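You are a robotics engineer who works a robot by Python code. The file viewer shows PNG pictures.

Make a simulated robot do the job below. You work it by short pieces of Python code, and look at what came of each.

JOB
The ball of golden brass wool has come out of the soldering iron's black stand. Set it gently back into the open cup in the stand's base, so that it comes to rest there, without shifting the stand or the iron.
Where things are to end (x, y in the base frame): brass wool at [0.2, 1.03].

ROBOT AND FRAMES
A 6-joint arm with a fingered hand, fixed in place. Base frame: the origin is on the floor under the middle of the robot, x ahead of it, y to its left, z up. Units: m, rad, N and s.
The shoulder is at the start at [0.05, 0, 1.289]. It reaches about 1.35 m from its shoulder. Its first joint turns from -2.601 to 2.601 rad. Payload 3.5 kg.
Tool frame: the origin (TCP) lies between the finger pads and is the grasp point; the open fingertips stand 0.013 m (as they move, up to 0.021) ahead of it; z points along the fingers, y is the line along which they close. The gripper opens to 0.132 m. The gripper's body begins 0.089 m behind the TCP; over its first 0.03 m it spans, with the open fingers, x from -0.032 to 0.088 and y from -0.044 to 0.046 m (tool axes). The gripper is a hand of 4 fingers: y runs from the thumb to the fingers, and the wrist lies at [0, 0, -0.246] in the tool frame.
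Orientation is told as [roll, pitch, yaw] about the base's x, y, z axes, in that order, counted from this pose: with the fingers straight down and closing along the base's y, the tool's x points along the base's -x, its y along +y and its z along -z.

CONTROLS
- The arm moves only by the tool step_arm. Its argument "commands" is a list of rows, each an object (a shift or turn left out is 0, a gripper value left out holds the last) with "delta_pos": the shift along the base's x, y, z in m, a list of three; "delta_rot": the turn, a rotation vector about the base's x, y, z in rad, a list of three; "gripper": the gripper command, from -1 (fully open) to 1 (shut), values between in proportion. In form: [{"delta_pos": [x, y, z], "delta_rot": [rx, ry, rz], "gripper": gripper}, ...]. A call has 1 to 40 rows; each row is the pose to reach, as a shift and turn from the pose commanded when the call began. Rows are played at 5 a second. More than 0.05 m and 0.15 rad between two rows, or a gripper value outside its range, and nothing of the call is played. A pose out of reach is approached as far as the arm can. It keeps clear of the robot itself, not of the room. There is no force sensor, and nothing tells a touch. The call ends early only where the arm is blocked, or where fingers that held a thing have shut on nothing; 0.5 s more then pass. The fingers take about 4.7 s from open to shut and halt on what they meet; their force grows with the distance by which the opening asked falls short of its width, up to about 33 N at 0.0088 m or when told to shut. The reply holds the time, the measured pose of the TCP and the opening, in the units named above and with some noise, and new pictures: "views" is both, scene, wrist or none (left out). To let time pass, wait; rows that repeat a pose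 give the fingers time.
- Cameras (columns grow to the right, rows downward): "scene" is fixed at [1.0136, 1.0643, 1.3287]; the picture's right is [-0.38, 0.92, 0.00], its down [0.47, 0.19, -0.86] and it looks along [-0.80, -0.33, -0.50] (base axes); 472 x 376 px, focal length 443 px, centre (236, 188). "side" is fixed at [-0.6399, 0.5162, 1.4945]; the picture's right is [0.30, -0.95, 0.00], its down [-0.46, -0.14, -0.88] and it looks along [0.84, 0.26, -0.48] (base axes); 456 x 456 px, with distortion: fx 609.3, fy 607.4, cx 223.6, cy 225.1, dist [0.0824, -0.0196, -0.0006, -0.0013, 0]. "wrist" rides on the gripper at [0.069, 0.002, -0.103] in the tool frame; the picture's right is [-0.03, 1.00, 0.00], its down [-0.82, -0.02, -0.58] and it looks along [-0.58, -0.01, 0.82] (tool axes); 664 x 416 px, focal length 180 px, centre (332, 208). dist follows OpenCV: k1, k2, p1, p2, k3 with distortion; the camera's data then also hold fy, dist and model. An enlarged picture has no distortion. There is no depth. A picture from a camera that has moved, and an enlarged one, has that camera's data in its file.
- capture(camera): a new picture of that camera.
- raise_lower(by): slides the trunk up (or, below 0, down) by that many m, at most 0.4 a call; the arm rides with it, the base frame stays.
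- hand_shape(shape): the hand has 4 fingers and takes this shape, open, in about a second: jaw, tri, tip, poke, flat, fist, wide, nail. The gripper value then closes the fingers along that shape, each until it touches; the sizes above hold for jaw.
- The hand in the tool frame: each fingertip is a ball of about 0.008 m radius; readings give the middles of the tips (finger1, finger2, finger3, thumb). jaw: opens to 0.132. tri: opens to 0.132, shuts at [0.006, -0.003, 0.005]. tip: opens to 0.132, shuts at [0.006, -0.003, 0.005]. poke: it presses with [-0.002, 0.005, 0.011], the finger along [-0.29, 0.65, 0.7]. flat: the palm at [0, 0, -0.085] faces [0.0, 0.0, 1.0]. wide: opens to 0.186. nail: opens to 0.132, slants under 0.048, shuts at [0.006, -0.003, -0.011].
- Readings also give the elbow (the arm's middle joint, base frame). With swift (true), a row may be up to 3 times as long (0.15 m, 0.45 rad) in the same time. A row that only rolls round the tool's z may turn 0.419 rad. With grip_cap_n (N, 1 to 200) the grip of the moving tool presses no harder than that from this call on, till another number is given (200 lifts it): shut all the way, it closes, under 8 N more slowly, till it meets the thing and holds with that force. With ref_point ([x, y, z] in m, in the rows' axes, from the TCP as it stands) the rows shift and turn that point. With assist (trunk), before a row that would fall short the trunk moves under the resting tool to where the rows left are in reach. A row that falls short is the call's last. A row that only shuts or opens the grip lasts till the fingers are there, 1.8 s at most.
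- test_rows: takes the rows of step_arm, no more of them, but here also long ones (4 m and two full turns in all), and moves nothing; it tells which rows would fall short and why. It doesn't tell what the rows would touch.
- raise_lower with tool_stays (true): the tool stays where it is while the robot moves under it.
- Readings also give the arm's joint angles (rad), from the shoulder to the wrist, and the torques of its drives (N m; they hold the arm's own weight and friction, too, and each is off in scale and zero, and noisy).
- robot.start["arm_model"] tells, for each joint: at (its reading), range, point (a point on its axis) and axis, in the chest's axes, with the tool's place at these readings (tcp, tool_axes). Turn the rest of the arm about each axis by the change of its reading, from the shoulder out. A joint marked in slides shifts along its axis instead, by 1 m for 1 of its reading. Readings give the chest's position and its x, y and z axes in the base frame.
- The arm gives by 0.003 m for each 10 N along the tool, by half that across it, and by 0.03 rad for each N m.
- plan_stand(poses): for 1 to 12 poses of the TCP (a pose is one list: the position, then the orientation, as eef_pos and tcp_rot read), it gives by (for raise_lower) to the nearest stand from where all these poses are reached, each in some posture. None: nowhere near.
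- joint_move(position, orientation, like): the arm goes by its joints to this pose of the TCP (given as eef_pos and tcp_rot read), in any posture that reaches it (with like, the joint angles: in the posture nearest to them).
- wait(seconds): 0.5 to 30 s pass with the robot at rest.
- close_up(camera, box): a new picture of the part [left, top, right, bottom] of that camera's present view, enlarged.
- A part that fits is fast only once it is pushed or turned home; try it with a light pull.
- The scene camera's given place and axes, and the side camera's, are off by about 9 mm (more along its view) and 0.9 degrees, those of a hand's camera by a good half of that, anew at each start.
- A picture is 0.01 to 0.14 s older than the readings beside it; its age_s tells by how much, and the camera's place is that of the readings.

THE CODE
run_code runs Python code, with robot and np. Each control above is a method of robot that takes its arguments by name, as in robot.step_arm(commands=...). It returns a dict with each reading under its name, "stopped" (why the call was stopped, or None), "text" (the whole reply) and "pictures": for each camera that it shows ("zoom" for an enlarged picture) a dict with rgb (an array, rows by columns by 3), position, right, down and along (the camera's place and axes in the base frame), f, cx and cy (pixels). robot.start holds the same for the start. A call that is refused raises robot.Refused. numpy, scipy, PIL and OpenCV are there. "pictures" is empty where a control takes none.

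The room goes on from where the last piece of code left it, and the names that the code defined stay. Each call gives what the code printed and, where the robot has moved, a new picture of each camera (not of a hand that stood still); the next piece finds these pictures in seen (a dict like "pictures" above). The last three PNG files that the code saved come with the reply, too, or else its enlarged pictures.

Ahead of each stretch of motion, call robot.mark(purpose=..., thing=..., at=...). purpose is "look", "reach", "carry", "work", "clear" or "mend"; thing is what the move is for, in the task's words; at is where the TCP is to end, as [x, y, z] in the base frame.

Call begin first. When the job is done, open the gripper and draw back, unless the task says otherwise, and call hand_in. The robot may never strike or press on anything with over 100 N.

Request:
begin()

```text
The code runs in /workdir/runs/start0.
time: 0.0
eef_pos: [0.5436, 0.5473, 1.0426]
tcp_rot: [0.001, -0.001, -0.001]
opening: 0.1318
shape: jaw
fingertips: [[0.0181, 0.0736, 0.0048], [-0.0175, 0.0742, 0.0042], [-0.018, -0.0746, 0.0042], [0.0184, -0.0741, 0.0045]]
joint angles: [-0.838, 0.0, 0.127, 0.131, 0.0, -1.571, -0.733]
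joint torques: [0.02, 0.02, 0.05, 0.06, 0.02, -0.04, 0.0]
elbow: [0.4804, 0.4723, 1.2889]
trunk travel left (down, up): [-0.954, 0.016]
chest position: [0.0008, -0.0003, 1.2885]
chest axes: [[1.0, 0.0, 0.0], [0.0, 1.0, 0.0], [0.0, 0.0, 1.0]]
at 0 s; pictures: scene, wrist, side
```

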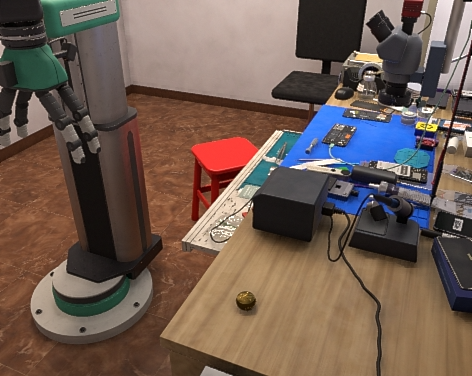

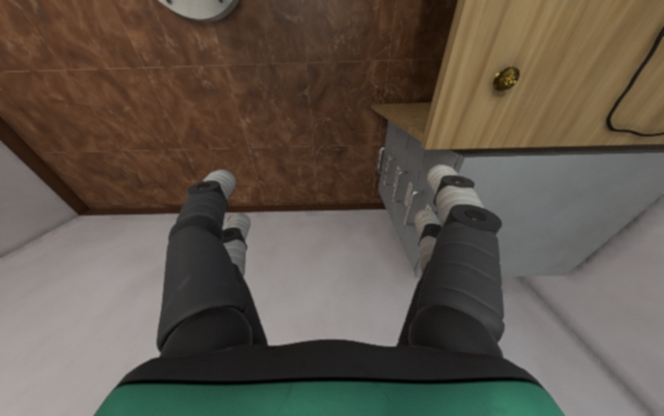

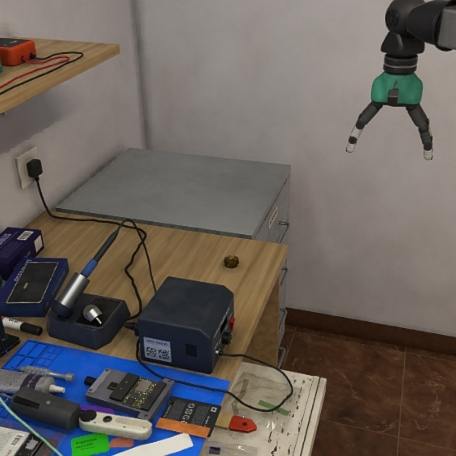

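```python
import numpy as np, json
from PIL import Image
S=robot.start
print({k:(v if k not in('pictures',) else None) for k,v in S.items()})
for k,p in S['pictures'].items():
    print(k,{a:b for a,b in p.items() if a!='rgb'})
def cu(cam,box,name):
    r=robot.close_up(camera=cam,box=box)
    p=r['pictures']['zoom']
    Image.fromarray(p['rgb']).save(name)
    print(name,p['rgb'].shape,{a:b for a,b in p.items() if a!='rgb'})
    return p
z1=cu('scene',[330,170,450,270],'z1.png')
z2=cu('side',[30,240,150,360],'z2.png')
z3=cu('scene',[216,275,276,325],'z3.png')
```

```text
{'stopped': None, 'text': 'time: 0.0\neef_pos: [0.5436, 0.5473, 1.0426]\ntcp_rot: [0.001, -0.001, -0.001]\nopening: 0.1318\nshape: jaw\nfingertips: [[0.0181, 0.0736, 0.0048], [-0.0175, 0.0742, 0.0042], [-0.018, -0.0746, 0.0042], [0.0184, -0.0741, 0.0045]]\njoint angles: [-0.838, 0.0, 0.127, 0.131, 0.0, -1.571, -0.733]\njoint torques: [0.02, 0.02, 0.05, 0.06, 0.02, -0.04, 0.0]\nelbow: [0.4804, 0.4723, 1.2889]\ntrunk travel left (down, up): [-0.954, 0.016]\nchest position: [0.0008, -0.0003, 1.2885]\nchest axes: [[1.0, 0.0, 0.0], [0.0, 1.0, 0.0], [0.0, 0.0, 1.0]]', 'time': 0.0, 'eef_pos': [0.5436, 0.5473, 1.0426], 'tcp_rot': [0.001, -0.001, -0.001], 'opening': 0.1318, 'shape': 'jaw', 'fingertips': [[0.0181, 0.0736, 0.0048], [-0.0175, 0.0742, 0.0042], [-0.018, -0.0746, 0.0042], [0.0184, -0.0741, 0.0045]], 'joint angles': [-0.838, 0.0, 0.127, 0.131, 0.0, -1.571, -0.733], 'joint torques': [0.02, 0.02, 0.05, 0.06, 0.02, -0.04, 0.0], 'elbow': [0.4804, 0.4723, 1.2889], 'trunk travel left (down, up)': [-0.954, 0.016], 'chest position': [0.0008, -0.0003, 1.2885], 'chest axes': [[1.0, 0.0, 0.0], [0.0, 1.0, 0.0], [0.0, 0.0, 1.0]], 'pictures': None, 'arm_model': {'at': [-0.83758, 0.00017, 0.12706, 0.13107, -0.00017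, -1.5708, -0.73321], 'range': [[-2.56563, 2.56563], [0.0, 0.0], [0.0, 0.31416], [0.0, 0.31416], [-2.86234, 2.86234], [-2.00713, 2.00713], [-3.00197, 3.00197]], 'point': [[0.05, 0.0, -0.11], [0.05, 0.0, 0.0], [0.376, 0.3619, 0.0], [0.4771, 0.4742, 0.0], [0.4771, 0.4742, 0.0], [0.544, 0.5485, 0.0], [0.544, 0.5485, -0.065]], 'axis': [[0.0, 0.0, -1.0], [0.0, 0.0, 0.0], [0.6692, 0.7431, 0.0], [0.6692, 0.7431, 0.0], [0.6692, 0.7431, 0.0], [0.743, -0.6692, 0.0001], [0.0001, -0.0001, -1.0]], 'slides': [False, False, True, True, False, False, False], 'tcp': [0.5441, 0.5485, -0.2463], 'tool_axes': [[-1.0, 0.0, -0.0001], [0.0, 1.0, -0.0001], [0.0001, -0.0001, -1.0]]}}
scene {'position': array([1.0136, 1.0643, 1.3287]), 'right': array([-0.3843,  0.9232,  0.    ]), 'down': array([ 0.4656,  0.1938, -0.8635]), 'along': array([-0.7972, -0.3319, -0.5043]), 'f': 443.1, 'cx': 236.0, 'cy': 188.0, 'age_s': 0.087}
wrist {'position': array([0.4743, 0.551 , 1.1466]), 'right': array([2.530e-02, 9.997e-01, 2.000e-04]), 'down': array([ 0.8161, -0.0208,  0.5774]), 'along': array([ 0.5773, -0.0144, -0.8164]), 'f': 180.3, 'cx': 332.0, 'cy': 208.0, 'age_s': 0.035}
side {'position': array([-0.6399,  0.5162,  1.4945]), 'right': array([ 0.3001, -0.9539,  0.    ]), 'down': array([-0.458 , -0.1441, -0.8772]), 'along': array([ 0.8368,  0.2632, -0.4801]), 'f': 609.3, 'cx': 223.6, 'cy': 225.1, 'fy': 607.4, 'dist': array([ 0.0824, -0.0196, -0.0006, -0.0013,  0.    ]), 'model': 'radial', 'age_s': 0.119}
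z1.png (376, 472, 3) {'position': array([1.0136, 1.0643, 1.3287]), 'right': array([-0.3843,  0.9232,  0.    ]), 'down': array([ 0.4656,  0.1938, -0.8635]), 'along': array([-0.7972, -0.3319, -0.5043]), 'f': 1666.0, 'cx': -343.0, 'cy': 67.7, 'age_s': 0.087}
z2.png (456, 456, 3) {'position': array([-0.6399,  0.5162,  1.4945]), 'right': array([ 0.3001, -0.9539,  0.    ]), 'down': array([-0.458 , -0.1441, -0.8772]), 'along': array([ 0.8368,  0.2632, -0.4801]), 'f': 2319.5, 'cx': 732.3, 'cy': -56.7, 'age_s': 0.119}
z3.png (376, 472, 3) {'position': array([1.0136, 1.0643, 1.3287]), 'right': array([-0.3843,  0.9232,  0.    ]), 'down': array([ 0.4656,  0.1938, -0.8635]), 'along': array([-0.7972, -0.3319, -0.5043]), 'f': 3332.0, 'cx': 160.8, 'cy': -654.2, 'age_s': 0.087}
at 0 s; pictures: z1.png, z2.png, z3.png
```

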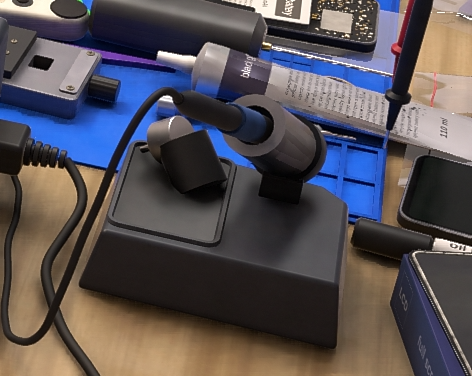

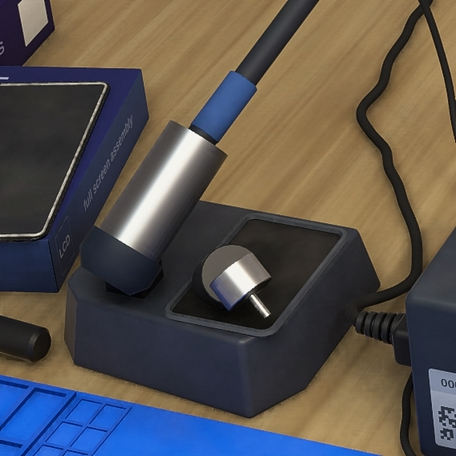

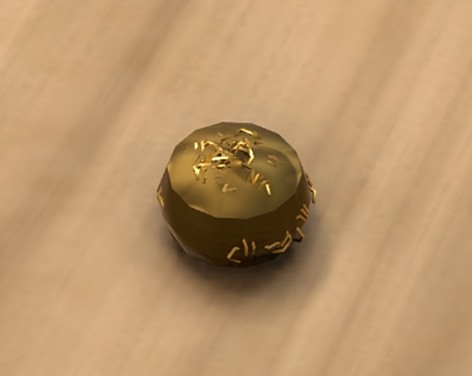

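```python
z4=cu('scene',[352,190,412,240],'z4.png')
z5=cu('side',[66,283,130,347],'z5.png')
z6=cu('side',[210,240,254,284],'z6.png')
```

```text
z4.png (376, 472, 3) {'position': array([1.0136, 1.0643, 1.3287]), 'right': array([-0.3843,  0.9232,  0.    ]), 'down': array([ 0.4656,  0.1938, -0.8635]), 'along': array([-0.7972, -0.3319, -0.5043]), 'f': 3332.0, 'cx': -861.9, 'cy': -15.0, 'age_s': 0.087}
z5.png (456, 456, 3) {'position': array([-0.6399,  0.5162,  1.4945]), 'right': array([ 0.3001, -0.9539,  0.    ]), 'down': array([-0.458 , -0.1441, -0.8772]), 'along': array([ 0.8368,  0.2632, -0.4801]), 'f': 4347.2, 'cx': 1118.1, 'cy': -412.0, 'age_s': 0.119}
z6.png (456, 456, 3) {'position': array([-0.6399,  0.5162,  1.4945]), 'right': array([ 0.3001, -0.9539,  0.    ]), 'down': array([-0.458 , -0.1441, -0.8772]), 'along': array([ 0.8368,  0.2632, -0.4801]), 'f': 6300.7, 'cx': 141.0, 'cy': -154.6, 'age_s': 0.119}
at 0 s; pictures: z4.png, z5.png, z6.png
```

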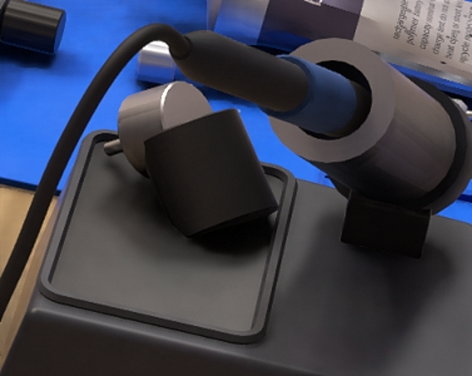

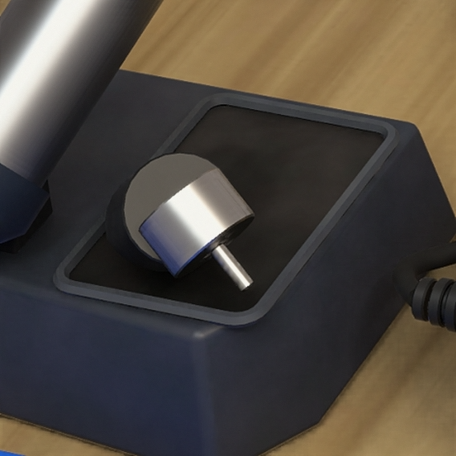

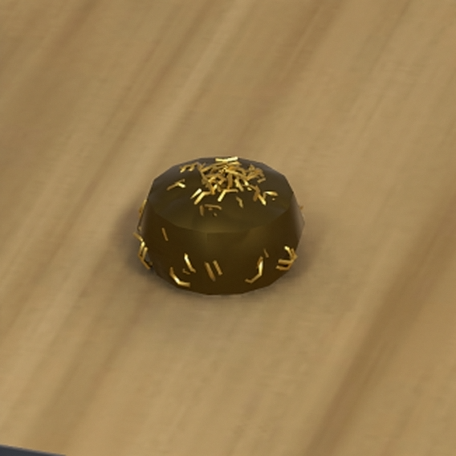

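```python
def ray(p,uv):
    x=(uv[0]-p['cx'])/p['f']; y=(uv[1]-p['cy'])/p.get('fy',p['f'])
    if 'dist' in p:
        import cv2
        K=np.array([[p['f'],0,p['cx']],[0,p['fy'],p['cy']],[0,0,1]])
        x,y=cv2.undistortPoints(np.array([[uv]],float),K,np.array(p['dist']))[0,0]
    d=p['along']+x*p['right']+y*p['down']
    return np.array(p['position']),d/np.linalg.norm(d)
def tri(*obs):
    A=np.zeros((3,3));b=np.zeros(3);rs=[]
    for p,uv in obs:
        o,d=ray(p,uv);M=np.eye(3)-np.outer(d,d);A+=M;b+=M@o;rs.append((o,d))
    X=np.linalg.solve(A,b)
    return np.round(X,4),[round(float(np.linalg.norm(np.cross(X-o,d))),4) for o,d in rs]
def onz(p,uv,z):
    o,d=ray(p,uv);return np.round(o+d*(z-o[2])/d[2],4)
def proj(p,X):
    v=np.array(X)-p['position'];z=v@p['along']
    return np.array([p['cx']+p['f']*(v@p['right'])/z,p['cy']+p.get('fy',p['f'])*(v@p['down'])/z])
P=S['pictures']
print('ball',tri((z3,(236,196)),(z6,(221,226))))
print('ball3',tri((z3,(236,196)),(z6,(221,226)),(P['wrist'],(506,78))))
print('ball top',tri((z3,(228,155)),(z6,(225,178))))
print('pin tip',tri((z4,(106,148)),(z5,(247,286))))
# rim corners
print('rim near-scene left (x+,y-)',tri((z4,(42,295)),(z5,(394,124))))
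print('rim x+,y+',tri((z4,(262,340)),(z5,(213,95))))
print('rim x-,y+',tri((z4,(294,170)),(z5,(54,283))))
print('rim x-,y-',tri((z4,(88,131)),(z5,(249,323))))
print('iron blue/black',tri((z1,(238,118)),(z2,(243,77))))
print('iron tail',tri((z1,(178,97)),(P['side'],(121,225))))
print('desk corner',tri((P['scene'],(160,336)),(P['side'],(287,245)),(P['wrist'],(425,149))))
```

```text
ball (array([0.4767, 0.8544, 0.761 ]), [0.0051, 0.0051])
ball3 (array([0.4776, 0.8543, 0.7606]), [0.0056, 0.0047, 0.0012])
ball top (array([0.4768, 0.853 , 0.7735]), [0.0045, 0.0045])
pin tip (array([0.1525, 1.0072, 0.7952]), [0.0047, 0.0047])
rim near-scene left (x+,y-) (array([0.2309, 1.0026, 0.7935]), [0.0041, 0.0041])
rim x+,y+ (array([0.2299, 1.0592, 0.7928]), [0.0058, 0.0058])
rim x-,y+ (array([0.1414, 1.0584, 0.7932]), [0.0057, 0.0057])
rim x-,y- (array([0.1413, 1.0008, 0.793 ]), [0.0045, 0.0045])
iron blue/black (array([0.2343, 1.0558, 0.8749]), [0.0057, 0.0057])
iron tail (array([0.303 , 1.0288, 0.9201]), [0.0049, 0.0049])
desk corner (array([0.5988, 0.7509, 0.7543]), [0.0055, 0.0035, 0.0023])
at 0 s; pictures: none, as the robot has not moved
```

```python
print('black top face',tri((z4,(194,124)),(z5,(172,203))))
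print('silver face pin base',tri((z4,(130,143)),(z5,(216,248))))
print('silver back face',tri((z4,(185,115)),(z5,(180,200))))
for z in (0.79,0.8,0.81,0.82): print(z,onz(z4,(235,222),z),onz(z5,(155,225),z))
z7=cu('scene',[358,196,398,228],'z7.png')
z8=cu('side',[76,296,116,336],'z8.png')
z9=cu('side',[40,200,180,340],'z9.png')
```

```text
black top face (array([0.1586, 1.0302, 0.8126]), [0.0048, 0.0048])
silver face pin base (array([0.1566, 1.0155, 0.8019]), [0.0029, 0.0029])
silver back face (array([0.158 , 1.0273, 0.8146]), [0.0048, 0.0048])
0.79 [0.1655 1.0508 0.79  ] [0.1741 1.041  0.79  ]
0.8 [0.1813 1.051  0.8   ] [0.1625 1.0336 0.8   ]
0.81 [0.197  1.0513 0.81  ] [0.151  1.0261 0.81  ]
0.82 [0.2128 1.0515 0.82  ] [0.1394 1.0187 0.82  ]
z7.png (376, 472, 3) {'position': array([1.0136, 1.0643, 1.3287]), 'right': array([-0.3843,  0.9232,  0.    ]), 'down': array([ 0.4656,  0.1938, -0.8635]), 'along': array([-0.7972, -0.3319, -0.5043]), 'f': 5206.2, 'cx': -1432.5, 'cy': -94.0, 'age_s': 0.087}
z8.png (456, 456, 3) {'position': array([-0.6399,  0.5162,  1.4945]), 'right': array([ 0.3001, -0.9539,  0.    ]), 'down': array([-0.458 , -0.1441, -0.8772]), 'along': array([ 0.8368,  0.2632, -0.4801]), 'f': 6953.8, 'cx': 1675.1, 'cy': -807.3, 'age_s': 0.119}
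z9.png (456, 456, 3) {'position': array([-0.6399,  0.5162,  1.4945]), 'right': array([ 0.3001, -0.9539,  0.    ]), 'down': array([-0.458 , -0.1441, -0.8772]), 'along': array([ 0.8368,  0.2632, -0.4801]), 'f': 1983.4, 'cx': 594.9, 'cy': 81.9, 'age_s': 0.119}
at 0 s; pictures: z7.png, z8.png, z9.png
```

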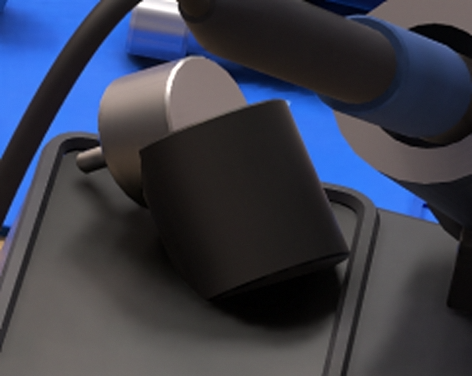

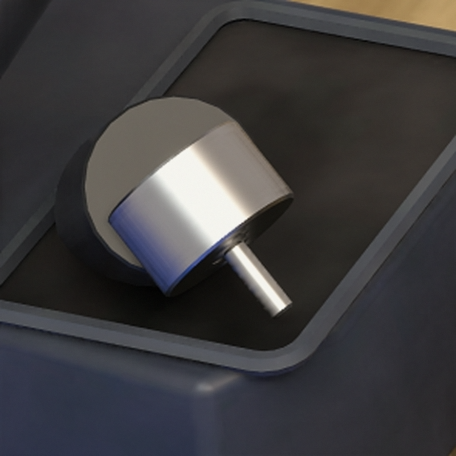

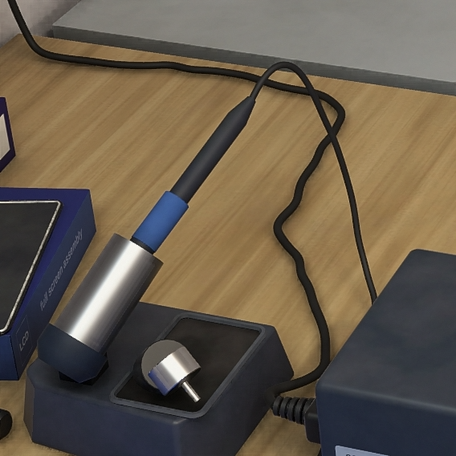

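```python
h1=cu('side',[330,50,450,170],'h1.png')
h2=cu('scene',[0,30,170,170],'h2.png')
h3=cu('wrist',[476,58,536,98],'h3.png')
```

```text
h1.png (456, 456, 3) {'position': array([-0.6399,  0.5162,  1.4945]), 'right': array([ 0.3001, -0.9539,  0.    ]), 'down': array([-0.458 , -0.1441, -0.8772]), 'along': array([ 0.8368,  0.2632, -0.4801]), 'f': 2327.4, 'cx': -401.8, 'cy': 664.6, 'age_s': 0.119}
h2.png (376, 472, 3) {'position': array([1.0136, 1.0643, 1.3287]), 'right': array([-0.3843,  0.9232,  0.    ]), 'down': array([ 0.4656,  0.1938, -0.8635]), 'along': array([-0.7972, -0.3319, -0.5043]), 'f': 1190.0, 'cx': 633.8, 'cy': 424.3, 'age_s': 0.087}
h3.png (416, 664, 3) {'position': array([0.4743, 0.551 , 1.1466]), 'right': array([2.530e-02, 9.997e-01, 2.000e-04]), 'down': array([ 0.8161, -0.0208,  0.5774]), 'along': array([ 0.5773, -0.0144, -0.8164]), 'f': 1875.0, 'cx': -1477.6, 'cy': 1560.0, 'age_s': 0.035}
at 0 s; pictures: h1.png, h2.png, h3.png
```

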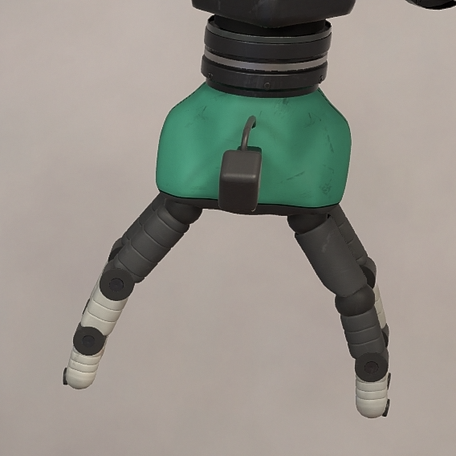

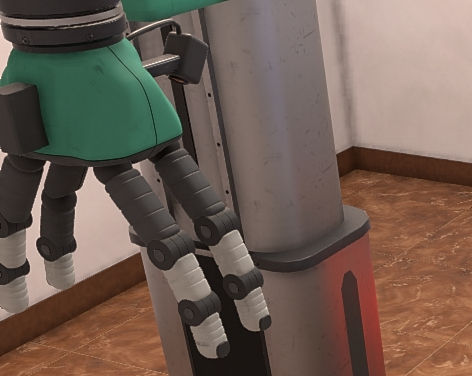

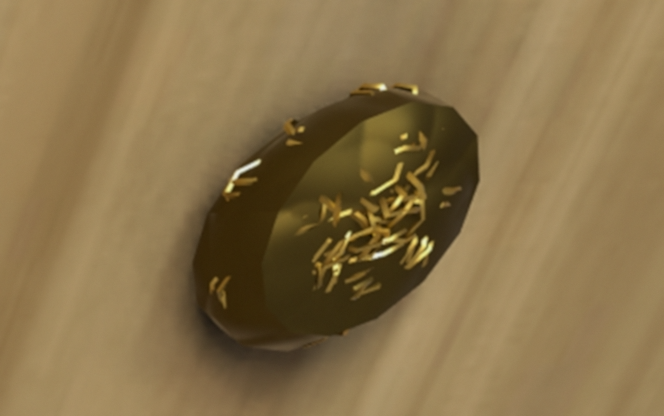

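```python
print('tube top',tri((z4,(322,88)),(z2,(198,138))))
print('tube bottom',tri((z1,(298,152)),(z2,(126,248))))
print('blue/black',tri((z1,(238,118)),(z2,(243,78))))
print('tail',tri((z1,(178,97)),(z9,(251,98))))
print('lead top',tri((z1,(152,102)),(z9,(284,65))))
# epipolar help for lead
for uv in [(284,65),(305,80),(330,130),(350,190),(362,250),(374,298)]:
    best=None
    pts=np.array([(178,97),(165,91),(150,100),(130,130),(110,170),(90,225),(70,270),(50,320),(30,340),(12,338),(5,315)],float)
    for a,b in zip(pts[:-1],pts[1:]):
        for t in np.linspace(0,1,20):
            X,e=tri((z1,a+(b-a)*t),(z9,uv))
            o1,d1=ray(z1,a+(b-a)*t);o2,d2=ray(z9,uv);n=np.cross(d1,d2);n/=np.linalg.norm(n);s=(o2-o1)@n
            o1,d1=ray(z1,(178,97));o2,d2=ray(z9,(251,98));n=np.cross(d1,d2);n/=np.linalg.norm(n);s0=(o2-o1)@n
            if best is None or abs(s-s0)<best[0]: best=(abs(s-s0),X,a+(b-a)*t)
    print('lead',uv,best)
print('box corners',tri((P['scene'],(253,196)),(P['side'],(229,285))),tri((P['scene'],(314,207)),(P['side'],(169,277))),tri((P['scene'],(329,173)),(P['side'],(137,319))),tri((P['scene'],(276,166)),(P['side'],(207,331))))
# finger joints in plane x = 0.5436-0.018
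def onx(p,uv,x):
    o,d=ray(p,uv);return o+d*(x-o[0])/d[0]
T=np.array(S['eef_pos'])
for n,uv in dict(k=(181,209),pip=(116,285),dip=(89,341),tip=(80,376),k2=(307,219),pip2=(353,300),dip2=(371,366),tip2=(372,403)).items():
    print(n,np.round(onx(h1,uv,T[0]-0.018)-T,4))
w1=cu('wrist',[150,130,520,360],'w1.png')
for t in S['fingertips']:
    X=T+np.array([-t[0],t[1],-t[2]]);print(proj(w1,X))
```

```text
tube top (array([0.2007, 1.0629, 0.8571]), [0.0038, 0.0038])
tube bottom (array([0.1584, 1.0885, 0.8157]), [0.0077, 0.0077])
blue/black (array([0.2339, 1.0557, 0.8746]), [0.0058, 0.0058])
tail (array([0.2915, 1.0295, 0.9143]), [0.0035, 0.0035])
lead top (array([0.3185, 1.0197, 0.9245]), [0.0035, 0.0035])
lead (284, 65) (np.float64(0.0001837833342037288), array([0.3174, 1.0191, 0.9251]), array([150.78947368,  99.52631579]))
lead (305, 80) (np.float64(0.00026524222194060365), array([0.3289, 1.0118, 0.9099]), array([126.84210526, 136.31578947]))
lead (330, 130) (np.float64(0.00011844403450947654), array([0.3412, 1.0034, 0.8688]), array([ 92.10526316, 219.21052632]))
lead (350, 190) (np.float64(5.9899099919109855e-05), array([0.3454, 0.9944, 0.8234]), array([ 59.47368421, 296.31578947]))
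lead (362, 250) (np.float64(9.099214665823484e-05), array([0.3343, 0.9835, 0.7864]), array([ 33.15789474, 336.84210526]))
lead (374, 298) (np.float64(0.0006172817983540269), array([0.3049, 0.9639, 0.7726]), array([  5., 315.]))
box corners (array([0.2684, 0.7919, 0.8465]), [0.0006, 0.0006]) (array([0.2619, 0.9155, 0.8451]), [0.0055, 0.0055]) (array([0.1176, 0.9147, 0.8506]), [0.0046, 0.0046]) (array([0.1244, 0.7907, 0.8478]), [0.0048, 0.0048])
k [-0.018   0.03    0.0931]
pip [-0.018   0.0576  0.0504]
dip [-0.018   0.0682  0.0188]
tip [-0.018   0.0709 -0.0009]
k2 [-0.018  -0.0308  0.0938]
pip2 [-0.018  -0.0584  0.0548]
dip2 [-0.018  -0.0721  0.0214]
tip2 [-0.018  -0.0756  0.0019]
w1.png (416, 664, 3) {'position': array([0.4743, 0.551 , 1.1466]), 'right': array([2.530e-02, 9.997e-01, 2.000e-04]), 'down': array([ 0.8161, -0.0208,  0.5774]), 'along': array([ 0.5773, -0.0144, -0.8164]), 'f': 323.5, 'cx': 326.6, 'cy': 141.6, 'age_s': 0.035}
[522.70456938  79.61307189]
[497.62169161 157.83374032]
[150.60336572 165.65425454]
[118.75414674  88.6537214 ]
at 0 s; pictures: w1.png
```

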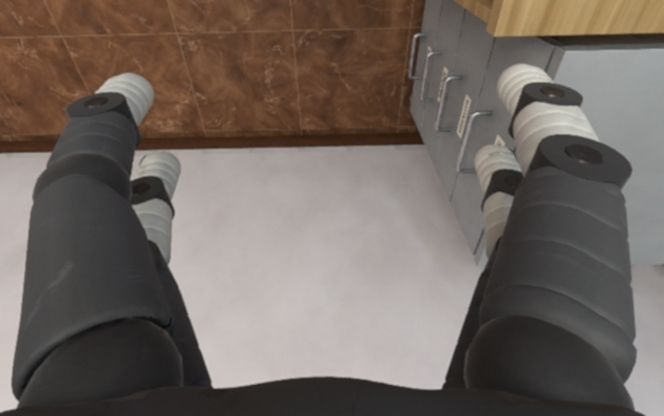

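```python
from PIL import ImageDraw
def grid(p,name,s=2,step=50,pts=None,lines=None):
    im=Image.fromarray(p['rgb']).resize((p['rgb'].shape[1]*s,p['rgb'].shape[0]*s),Image.BICUBIC)
    a=(np.array(im)/255.)**0.6*255;im=Image.fromarray(a.astype(np.uint8))
    d=ImageDraw.Draw(im)
    if step:
        for x in range(0,p['rgb'].shape[1],step):
            for y in range(0,p['rgb'].shape[0],step):
                d.line([(x*s-4,y*s),(x*s+4,y*s)],fill=(0,255,0));d.line([(x*s,y*s-4),(x*s,y*s+4)],fill=(0,255,0))
            d.text((x*s+2,2),str(x),fill=(255,0,0))
        for y in range(0,p['rgb'].shape[0],step): d.text((2,y*s+2),str(y),fill=(255,0,0))
    for L in (lines or []):
        d.line([tuple(np.array(q)*s) for q in L],fill=(255,0,0))
    for q in (pts if pts is not None else []):
        d.ellipse([q[0]*s-2,q[1]*s-2,q[0]*s+2,q[1]*s+2],fill=(255,255,0))
    im.save(name)
a1=robot.close_up(camera='scene',box=[345,185,425,249])['pictures']['zoom']
a2=robot.close_up(camera='side',box=[44,254,134,344])['pictures']['zoom']
grid(a1,'a1.png');grid(a2,'a2.png');grid(z9,'a3.png')
```

```text
at 0 s; pictures: a1.png, a2.png, a3.png
```

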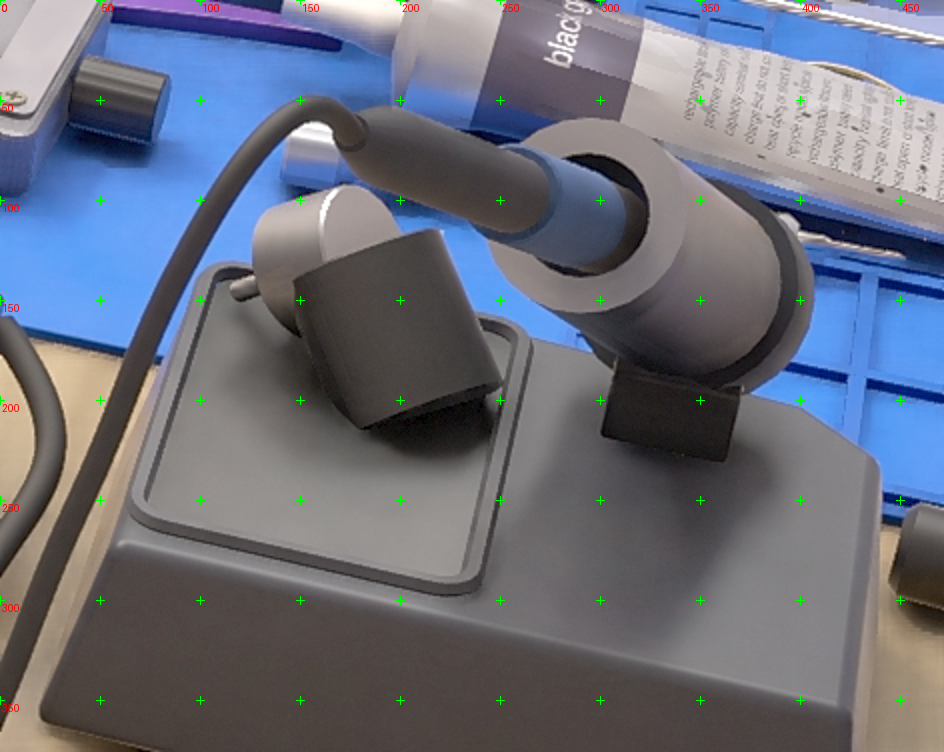

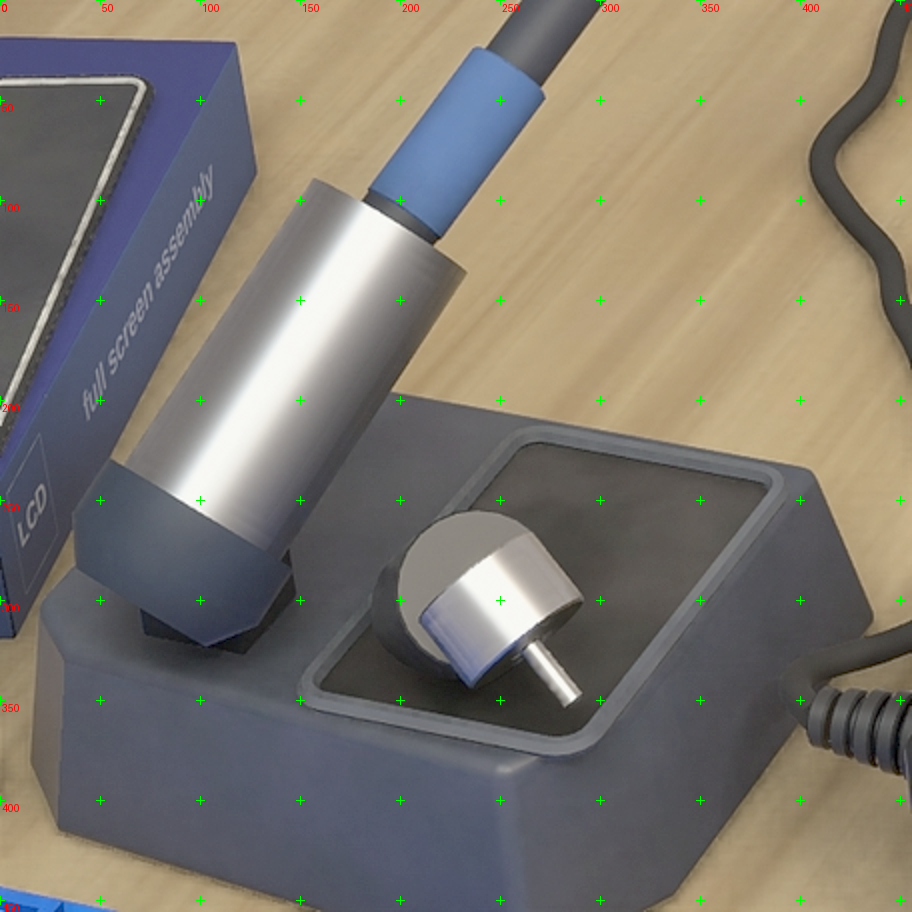

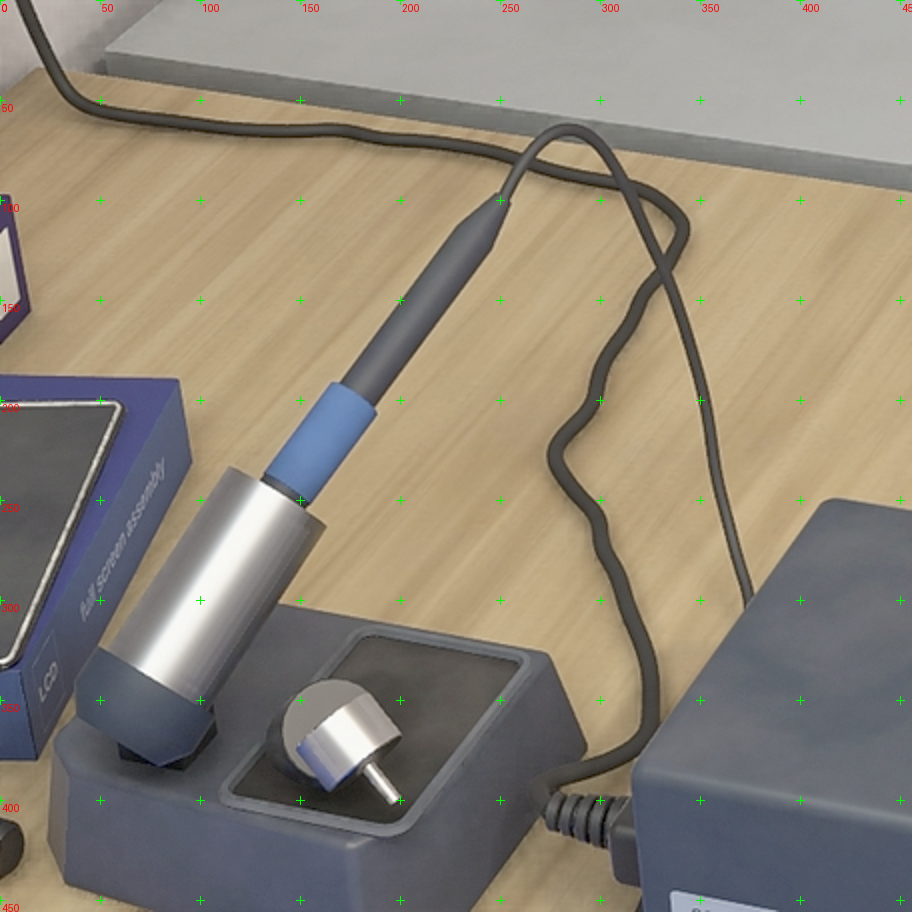

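```python
from scipy.optimize import least_squares
from scipy.spatial.transform import Rotation as Ro
def corr(p,c):
    # c: 3 shift + 3 rot in the camera's own axes
    M=np.array([p['right'],p['down'],p['along']]).T
    U,_,Vt=np.linalg.svd(M);M=U@Vt
    q=dict(p);q['position']=p['position']+M@c[:3];M2=M@Ro.from_rotvec(c[3:]).as_matrix()
    q['right'],q['down'],q['along']=M2.T;return q
h=lambda x,y:(x/2,y/2)
OBS={
'tubetop':[('scene',a1,h(587,215)),('side',a2,h(390,225))],
'blue':[('scene',a1,h(515,194)),('side',a2,h(511,72))],
'tail':[('scene',a1,h(350,133)),('side',z9,h(503,198))],
'pin':[('scene',a1,h(235,291)),('side',a2,h(573,701))],
'bt':[('scene',a1,h(116,545)),('side',a2,h(810,470))],
'bb':[('scene',a1,h(42,722)),('side',a2,h(873,622))],
'blk':[('scene',a1,h(368,255)),('side',a2,h(472,586))],
'ch1':[('scene',a1,h(800,408)),('side',a2,h(64,655))],
'ch2':[('scene',a1,h(878,463)),('side',a2,h(42,600))],
'shoulder':[('scene',z3,(235,171)),('side',z6,(221,196)),('wrist',h3,(371,220))],
'desk':[('scene',P['scene'],(160,336)),('side',P['side'],(287.5,245)),('wrist',P['wrist'],(425,149))],
}
R0=np.diag([-1.,1,-1])
def Rtool(r): return Ro.from_euler('xyz',r).as_matrix()@R0
def tips(r): return np.array(r['eef_pos'])+np.array(r['fingertips'])@Rtool(r['tcp_rot']).T
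tp=tips(S)
KN=[('side',h1,(80,376),tp[0]),('side',h1,(372,403),tp[3]),('scene',h2,(253,315),tp[0]),('scene',h2,(210,341),tp[1]),
 ('wrist',w1,(520,85),tp[0]),('wrist',w1,(494,163),tp[1]),('wrist',w1,(160,170),tp[2]),('wrist',w1,(131,94),tp[3])]
cams=['scene','side','wrist']
def BA(OBS,KN):
    names=list(OBS);X0=np.array([tri(*[(p,uv) for _,p,uv in OBS[n]])[0] for n in names])
    def res(v,show=False):
        C={c:v[6*i:6*i+6] for i,c in enumerate(cams)};X=v[18:].reshape(-1,3);r=[]
        for n,x in zip(names,X):
            for c,p,uv in OBS[n]:
                o,d=ray(corr(p,C[c]),uv);e=np.cross(x-o,d);r+=list(e/(0.002 if n=='desk' else 0.0007))
                if show: print(n,c,round(np.linalg.norm(e)*1000,1),end='; ')
        for c,p,uv,x in KN:
            o,d=ray(corr(p,C[c]),uv);e=np.cross(x-o,d);r+=list(e/0.001)
            if show: print('kn',c,round(np.linalg.norm(e)*1000,1),end='; ')
        for c in cams:
            k=0.55 if c=='wrist' else 1
            r+=list(C[c][:3]/(np.array([.005,.005,.008])*k))+list(C[c][3:]/(0.009*k))
        return np.array(r)
    s=least_squares(res,np.r_[np.zeros(18),X0.ravel()],x_scale=0.01)
    res(s.x,True);print()
    C={c:s.x[6*i:6*i+6] for i,c in enumerate(cams)}
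    X=dict(zip(names,s.x[18:].reshape(-1,3)))
    for k in C: print(k,np.round(C[k],4))
    for k in X: print(k,np.round(X[k],4))
    return C,X
C,X=BA(OBS,KN)
A1=corr(a1,C['scene']);A2=corr(a2,C['side'])
for n,u,v in [('x+y-',(138,514),(778,477)),('x+y+',(468,583),(527,431)),('x-y+',(520,325),(306,697)),('x-y-',(212,268),(583,744))]:
    print(n,tri((A1,h(*u)),(A2,h(*v))))
```

```text
tubetop scene 0.1; tubetop side 0.1; blue scene 0.2; blue side 0.2; tail scene 0.4; tail side 0.4; pin scene 0.1; pin side 0.1; bt scene 0.0; bt side 0.0; bb scene 0.2; bb side 0.2; blk scene 0.3; blk side 0.3; ch1 scene 0.5; ch1 side 0.5; ch2 scene 0.0; ch2 side 0.0; shoulder scene 0.2; shoulder side 0.3; shoulder wrist 0.2; desk scene 0.9; desk side 0.5; desk wrist 1.3; kn side 0.7; kn side 0.8; kn scene 0.7; kn scene 0.8; kn wrist 0.8; kn wrist 0.8; kn wrist 0.7; kn wrist 0.4; 
scene [-0.0015  0.0005 -0.0004 -0.0002 -0.0016  0.0017]
side [-0.0003  0.0013 -0.0027 -0.0003 -0.0037  0.0097]
wrist [-0.0013 -0.0016 -0.0044  0.0012 -0.0009 -0.0008]
tubetop [0.2021 1.0667 0.8548]
blue [0.2315 1.0548 0.8732]
tail [0.2904 1.0308 0.9127]
pin [0.1507 1.009  0.7941]
bt [0.2344 1.0017 0.7896]
bb [0.2388 0.9941 0.7514]
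blk [0.1568 1.0311 0.8111]
ch1 [0.1419 1.1101 0.7887]
ch2 [0.1557 1.1238 0.7888]
shoulder [0.4758 0.8557 0.767 ]
desk [0.5971 0.7514 0.7516]
x+y- (array([0.2271, 1.0043, 0.7923]), [0.0004, 0.0004])
x+y+ (array([0.227 , 1.0594, 0.7924]), [0.0006, 0.0006])
x-y+ (array([0.1399, 1.0589, 0.7923]), [0.0007, 0.0007])
x-y- (array([0.1418, 1.0031, 0.7924]), [0.0004, 0.0004])
at 0 s; pictures: none, as the robot has not moved
```

```python
def circ(c,a,r,n=48):
    a=np.array(a,float);a/=np.linalg.norm(a);e=np.cross(a,[1,0,0.01]);e/=np.linalg.norm(e);f=np.cross(a,e)
    t=np.linspace(0,2*np.pi,n+1);return np.array(c)+r*(np.outer(np.cos(t),e)+np.outer(np.sin(t),f))
def ray_circ(p,uv,c,a,r):
    o,d=ray(p,uv);Q=circ(c,a,r,720);return np.min(np.linalg.norm(np.cross(Q-o,d),axis=1))
def ray_line(p,uv,c,a):
    o,d=ray(p,uv);n=np.cross(d,a);return abs((c-o)@n)/np.linalg.norm(n)
def rb(v):
    t,b,r=v[:3],v[3:6],v[6];a=(t-b)/np.linalg.norm(t-b);e=[]
    for uv in [(295,281),(442,229)]: e.append(ray_circ(A1,h(*uv),t,a,r));e.append(ray_line(A1,h(*uv),t,a)-r)
    for uv in [(500,383),(365,430),(440,412)]: e.append(ray_circ(A1,h(*uv),b,a,r))
    e.append(ray_line(A1,h(500,383),t,a)-r)
    for uv in [(398,590),(410,550),(440,521),(478,511),(515,520),(408,630),(430,653)]: e.append(ray_circ(A2,h(*uv),t,a,r))
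    for uv in [(372,600),(380,635),(410,668),(385,565)]: e.append(ray_circ(A2,h(*uv),b,a,r))
    return np.array(e)*1000
s=least_squares(rb,[*X['blk'],0.171,1.043,0.789,0.0137],diff_step=1e-4);BLK=s.x;print('black',np.round(BLK,4),np.round(s.fun,1))
Z3=corr(z3,C['scene']);Z6=corr(z6,C['side']);H3=corr(h3,C['wrist'])
def rball(v):
    x,y,z1_,r1,z2_,r2=v;e=[];up=[0,0,1]
    for p,L in [(Z3,[(167,165),(175,146),(198,127),(226,122),(256,125),(283,140),(302,170),(295,196),(268,214),(240,219),(205,212),(176,191)]),(Z6,[(148,200),(172,223),(205,233),(250,230),(285,212),(292,192),(265,166),(172,168)]),(H3,[(479,180),(477,136),(453,107),(412,102),(365,120),(316,160),(277,215),(263,270),(272,315),(335,334),(385,311),(440,258)])]:
        for uv in L:e.append(ray_circ(p,uv,[x,y,z1_],up,r1))
    for p,L in [(Z3,[(157,195),(163,222),(186,251),(215,265),(250,266),(290,246),(310,215)]),(Z6,[(138,235),(145,262),(175,287),(215,295),(255,290),(290,268),(304,238)]),(H3,[(194,268),(200,310),(207,215),(245,348),(285,350),(290,130),(345,97)])]:
        for uv in L:e.append(ray_circ(p,uv,[x,y,z2_],up,r2))
    return np.array(e)*1000
s=least_squares(rball,[0.4758,0.8557,0.767,0.016,0.756,0.018],diff_step=1e-4);BALL=s.x;print('ball',np.round(BALL,4),np.round(s.fun,1))
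print('apex',tri((Z3,(228,152)),(Z6,(224,176)),(H3,(385,228))))
tb=tri((A1,h(690,282)),(A2,h(203,515)));print('tube bottom',tb)
nz1=tri((A1,h(362,248)),(A2,h(475,572)));nz2=tri((A1,h(296,268)),(A2,h(528,644)));print('nozzle',nz1,nz2)
print('tube r',ray_line(A2,h(314,179),X['tubetop'],X['tubetop']-tb[0]),ray_line(A2,h(466,272),X['tubetop'],X['tubetop']-tb[0]))
print('blue r',ray_line(A2,h(545,97),X['blue'],X['tail']-X['blue']))
print('nozzle r',ray_line(A2,h(583,600),nz1[0],nz1[0]-nz2[0]))
L3=[circ(BLK[:3],BLK[:3]-BLK[3:6],BLK[6]),circ(BLK[3:6],BLK[:3]-BLK[3:6],BLK[6]),circ(X['tubetop'],X['tubetop']-tb[0],0.0165),circ(tb[0],X['tubetop']-tb[0],0.0165),circ(nz1[0],nz1[0]-nz2[0],0.0125),circ(nz2[0],nz1[0]-nz2[0],0.0125),circ([0.204,1.029,0.796],[0,0,1],0.018)]
grid(A1,'a1.png',step=0,lines=[[proj(A1,q) for q in L] for L in L3]);grid(A2,'a2.png',step=0,lines=[[proj(A2,q) for q in L] for L in L3])
LB=[circ([*BALL[:2],BALL[2]],[0,0,1],BALL[3]),circ([*BALL[:2],BALL[4]],[0,0,1],BALL[5])]
grid(Z6,'a3.png',step=0,lines=[[proj(Z6,q) for q in L] for L in LB])
```

```text
black [0.1566 1.0308 0.8112 0.1728 1.0467 0.792  0.0138] [ 0.1 -0.4  0.5  0.4  0.1  0.4  0.2 -0.4  0.6  0.8  0.5  0.1  0.7  0.
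  0.3  0.4  0.1  0.   0.2]
ball [0.4759 0.8556 0.7672 0.0158 0.7544 0.0181] [0.1 0.2 0.6 0.2 0.2 0.3 0.2 0.5 0.2 0.1 0.5 0.5 0.  0.2 0.1 0.1 0.1 0.
 0.2 0.3 0.1 0.1 0.1 0.1 0.1 0.1 0.1 0.1 0.2 0.2 0.1 0.3 0.7 0.9 0.6 0.1
 0.1 0.6 0.  0.4 0.2 1.  1.3 1.1 0.  0.6 0.2 0.3 0.1 0.2 1.3 1.8 0.9]
apex (array([0.4763, 0.8544, 0.7723]), [0.0005, 0.0005, 0.0005])
tube bottom (array([0.155 , 1.0855, 0.8174]), [0.0009, 0.0009])
nozzle (array([0.1581, 1.0303, 0.8134]), [0.0002, 0.0002]) (array([0.1533, 1.0188, 0.8032]), [0.0003, 0.0003])
tube r 0.016392296574331028 0.016684548394735273
blue r 0.008163635595067751
nozzle r 0.012667237554609696
at 0 s; pictures: a1.png, a2.png, a3.png
```

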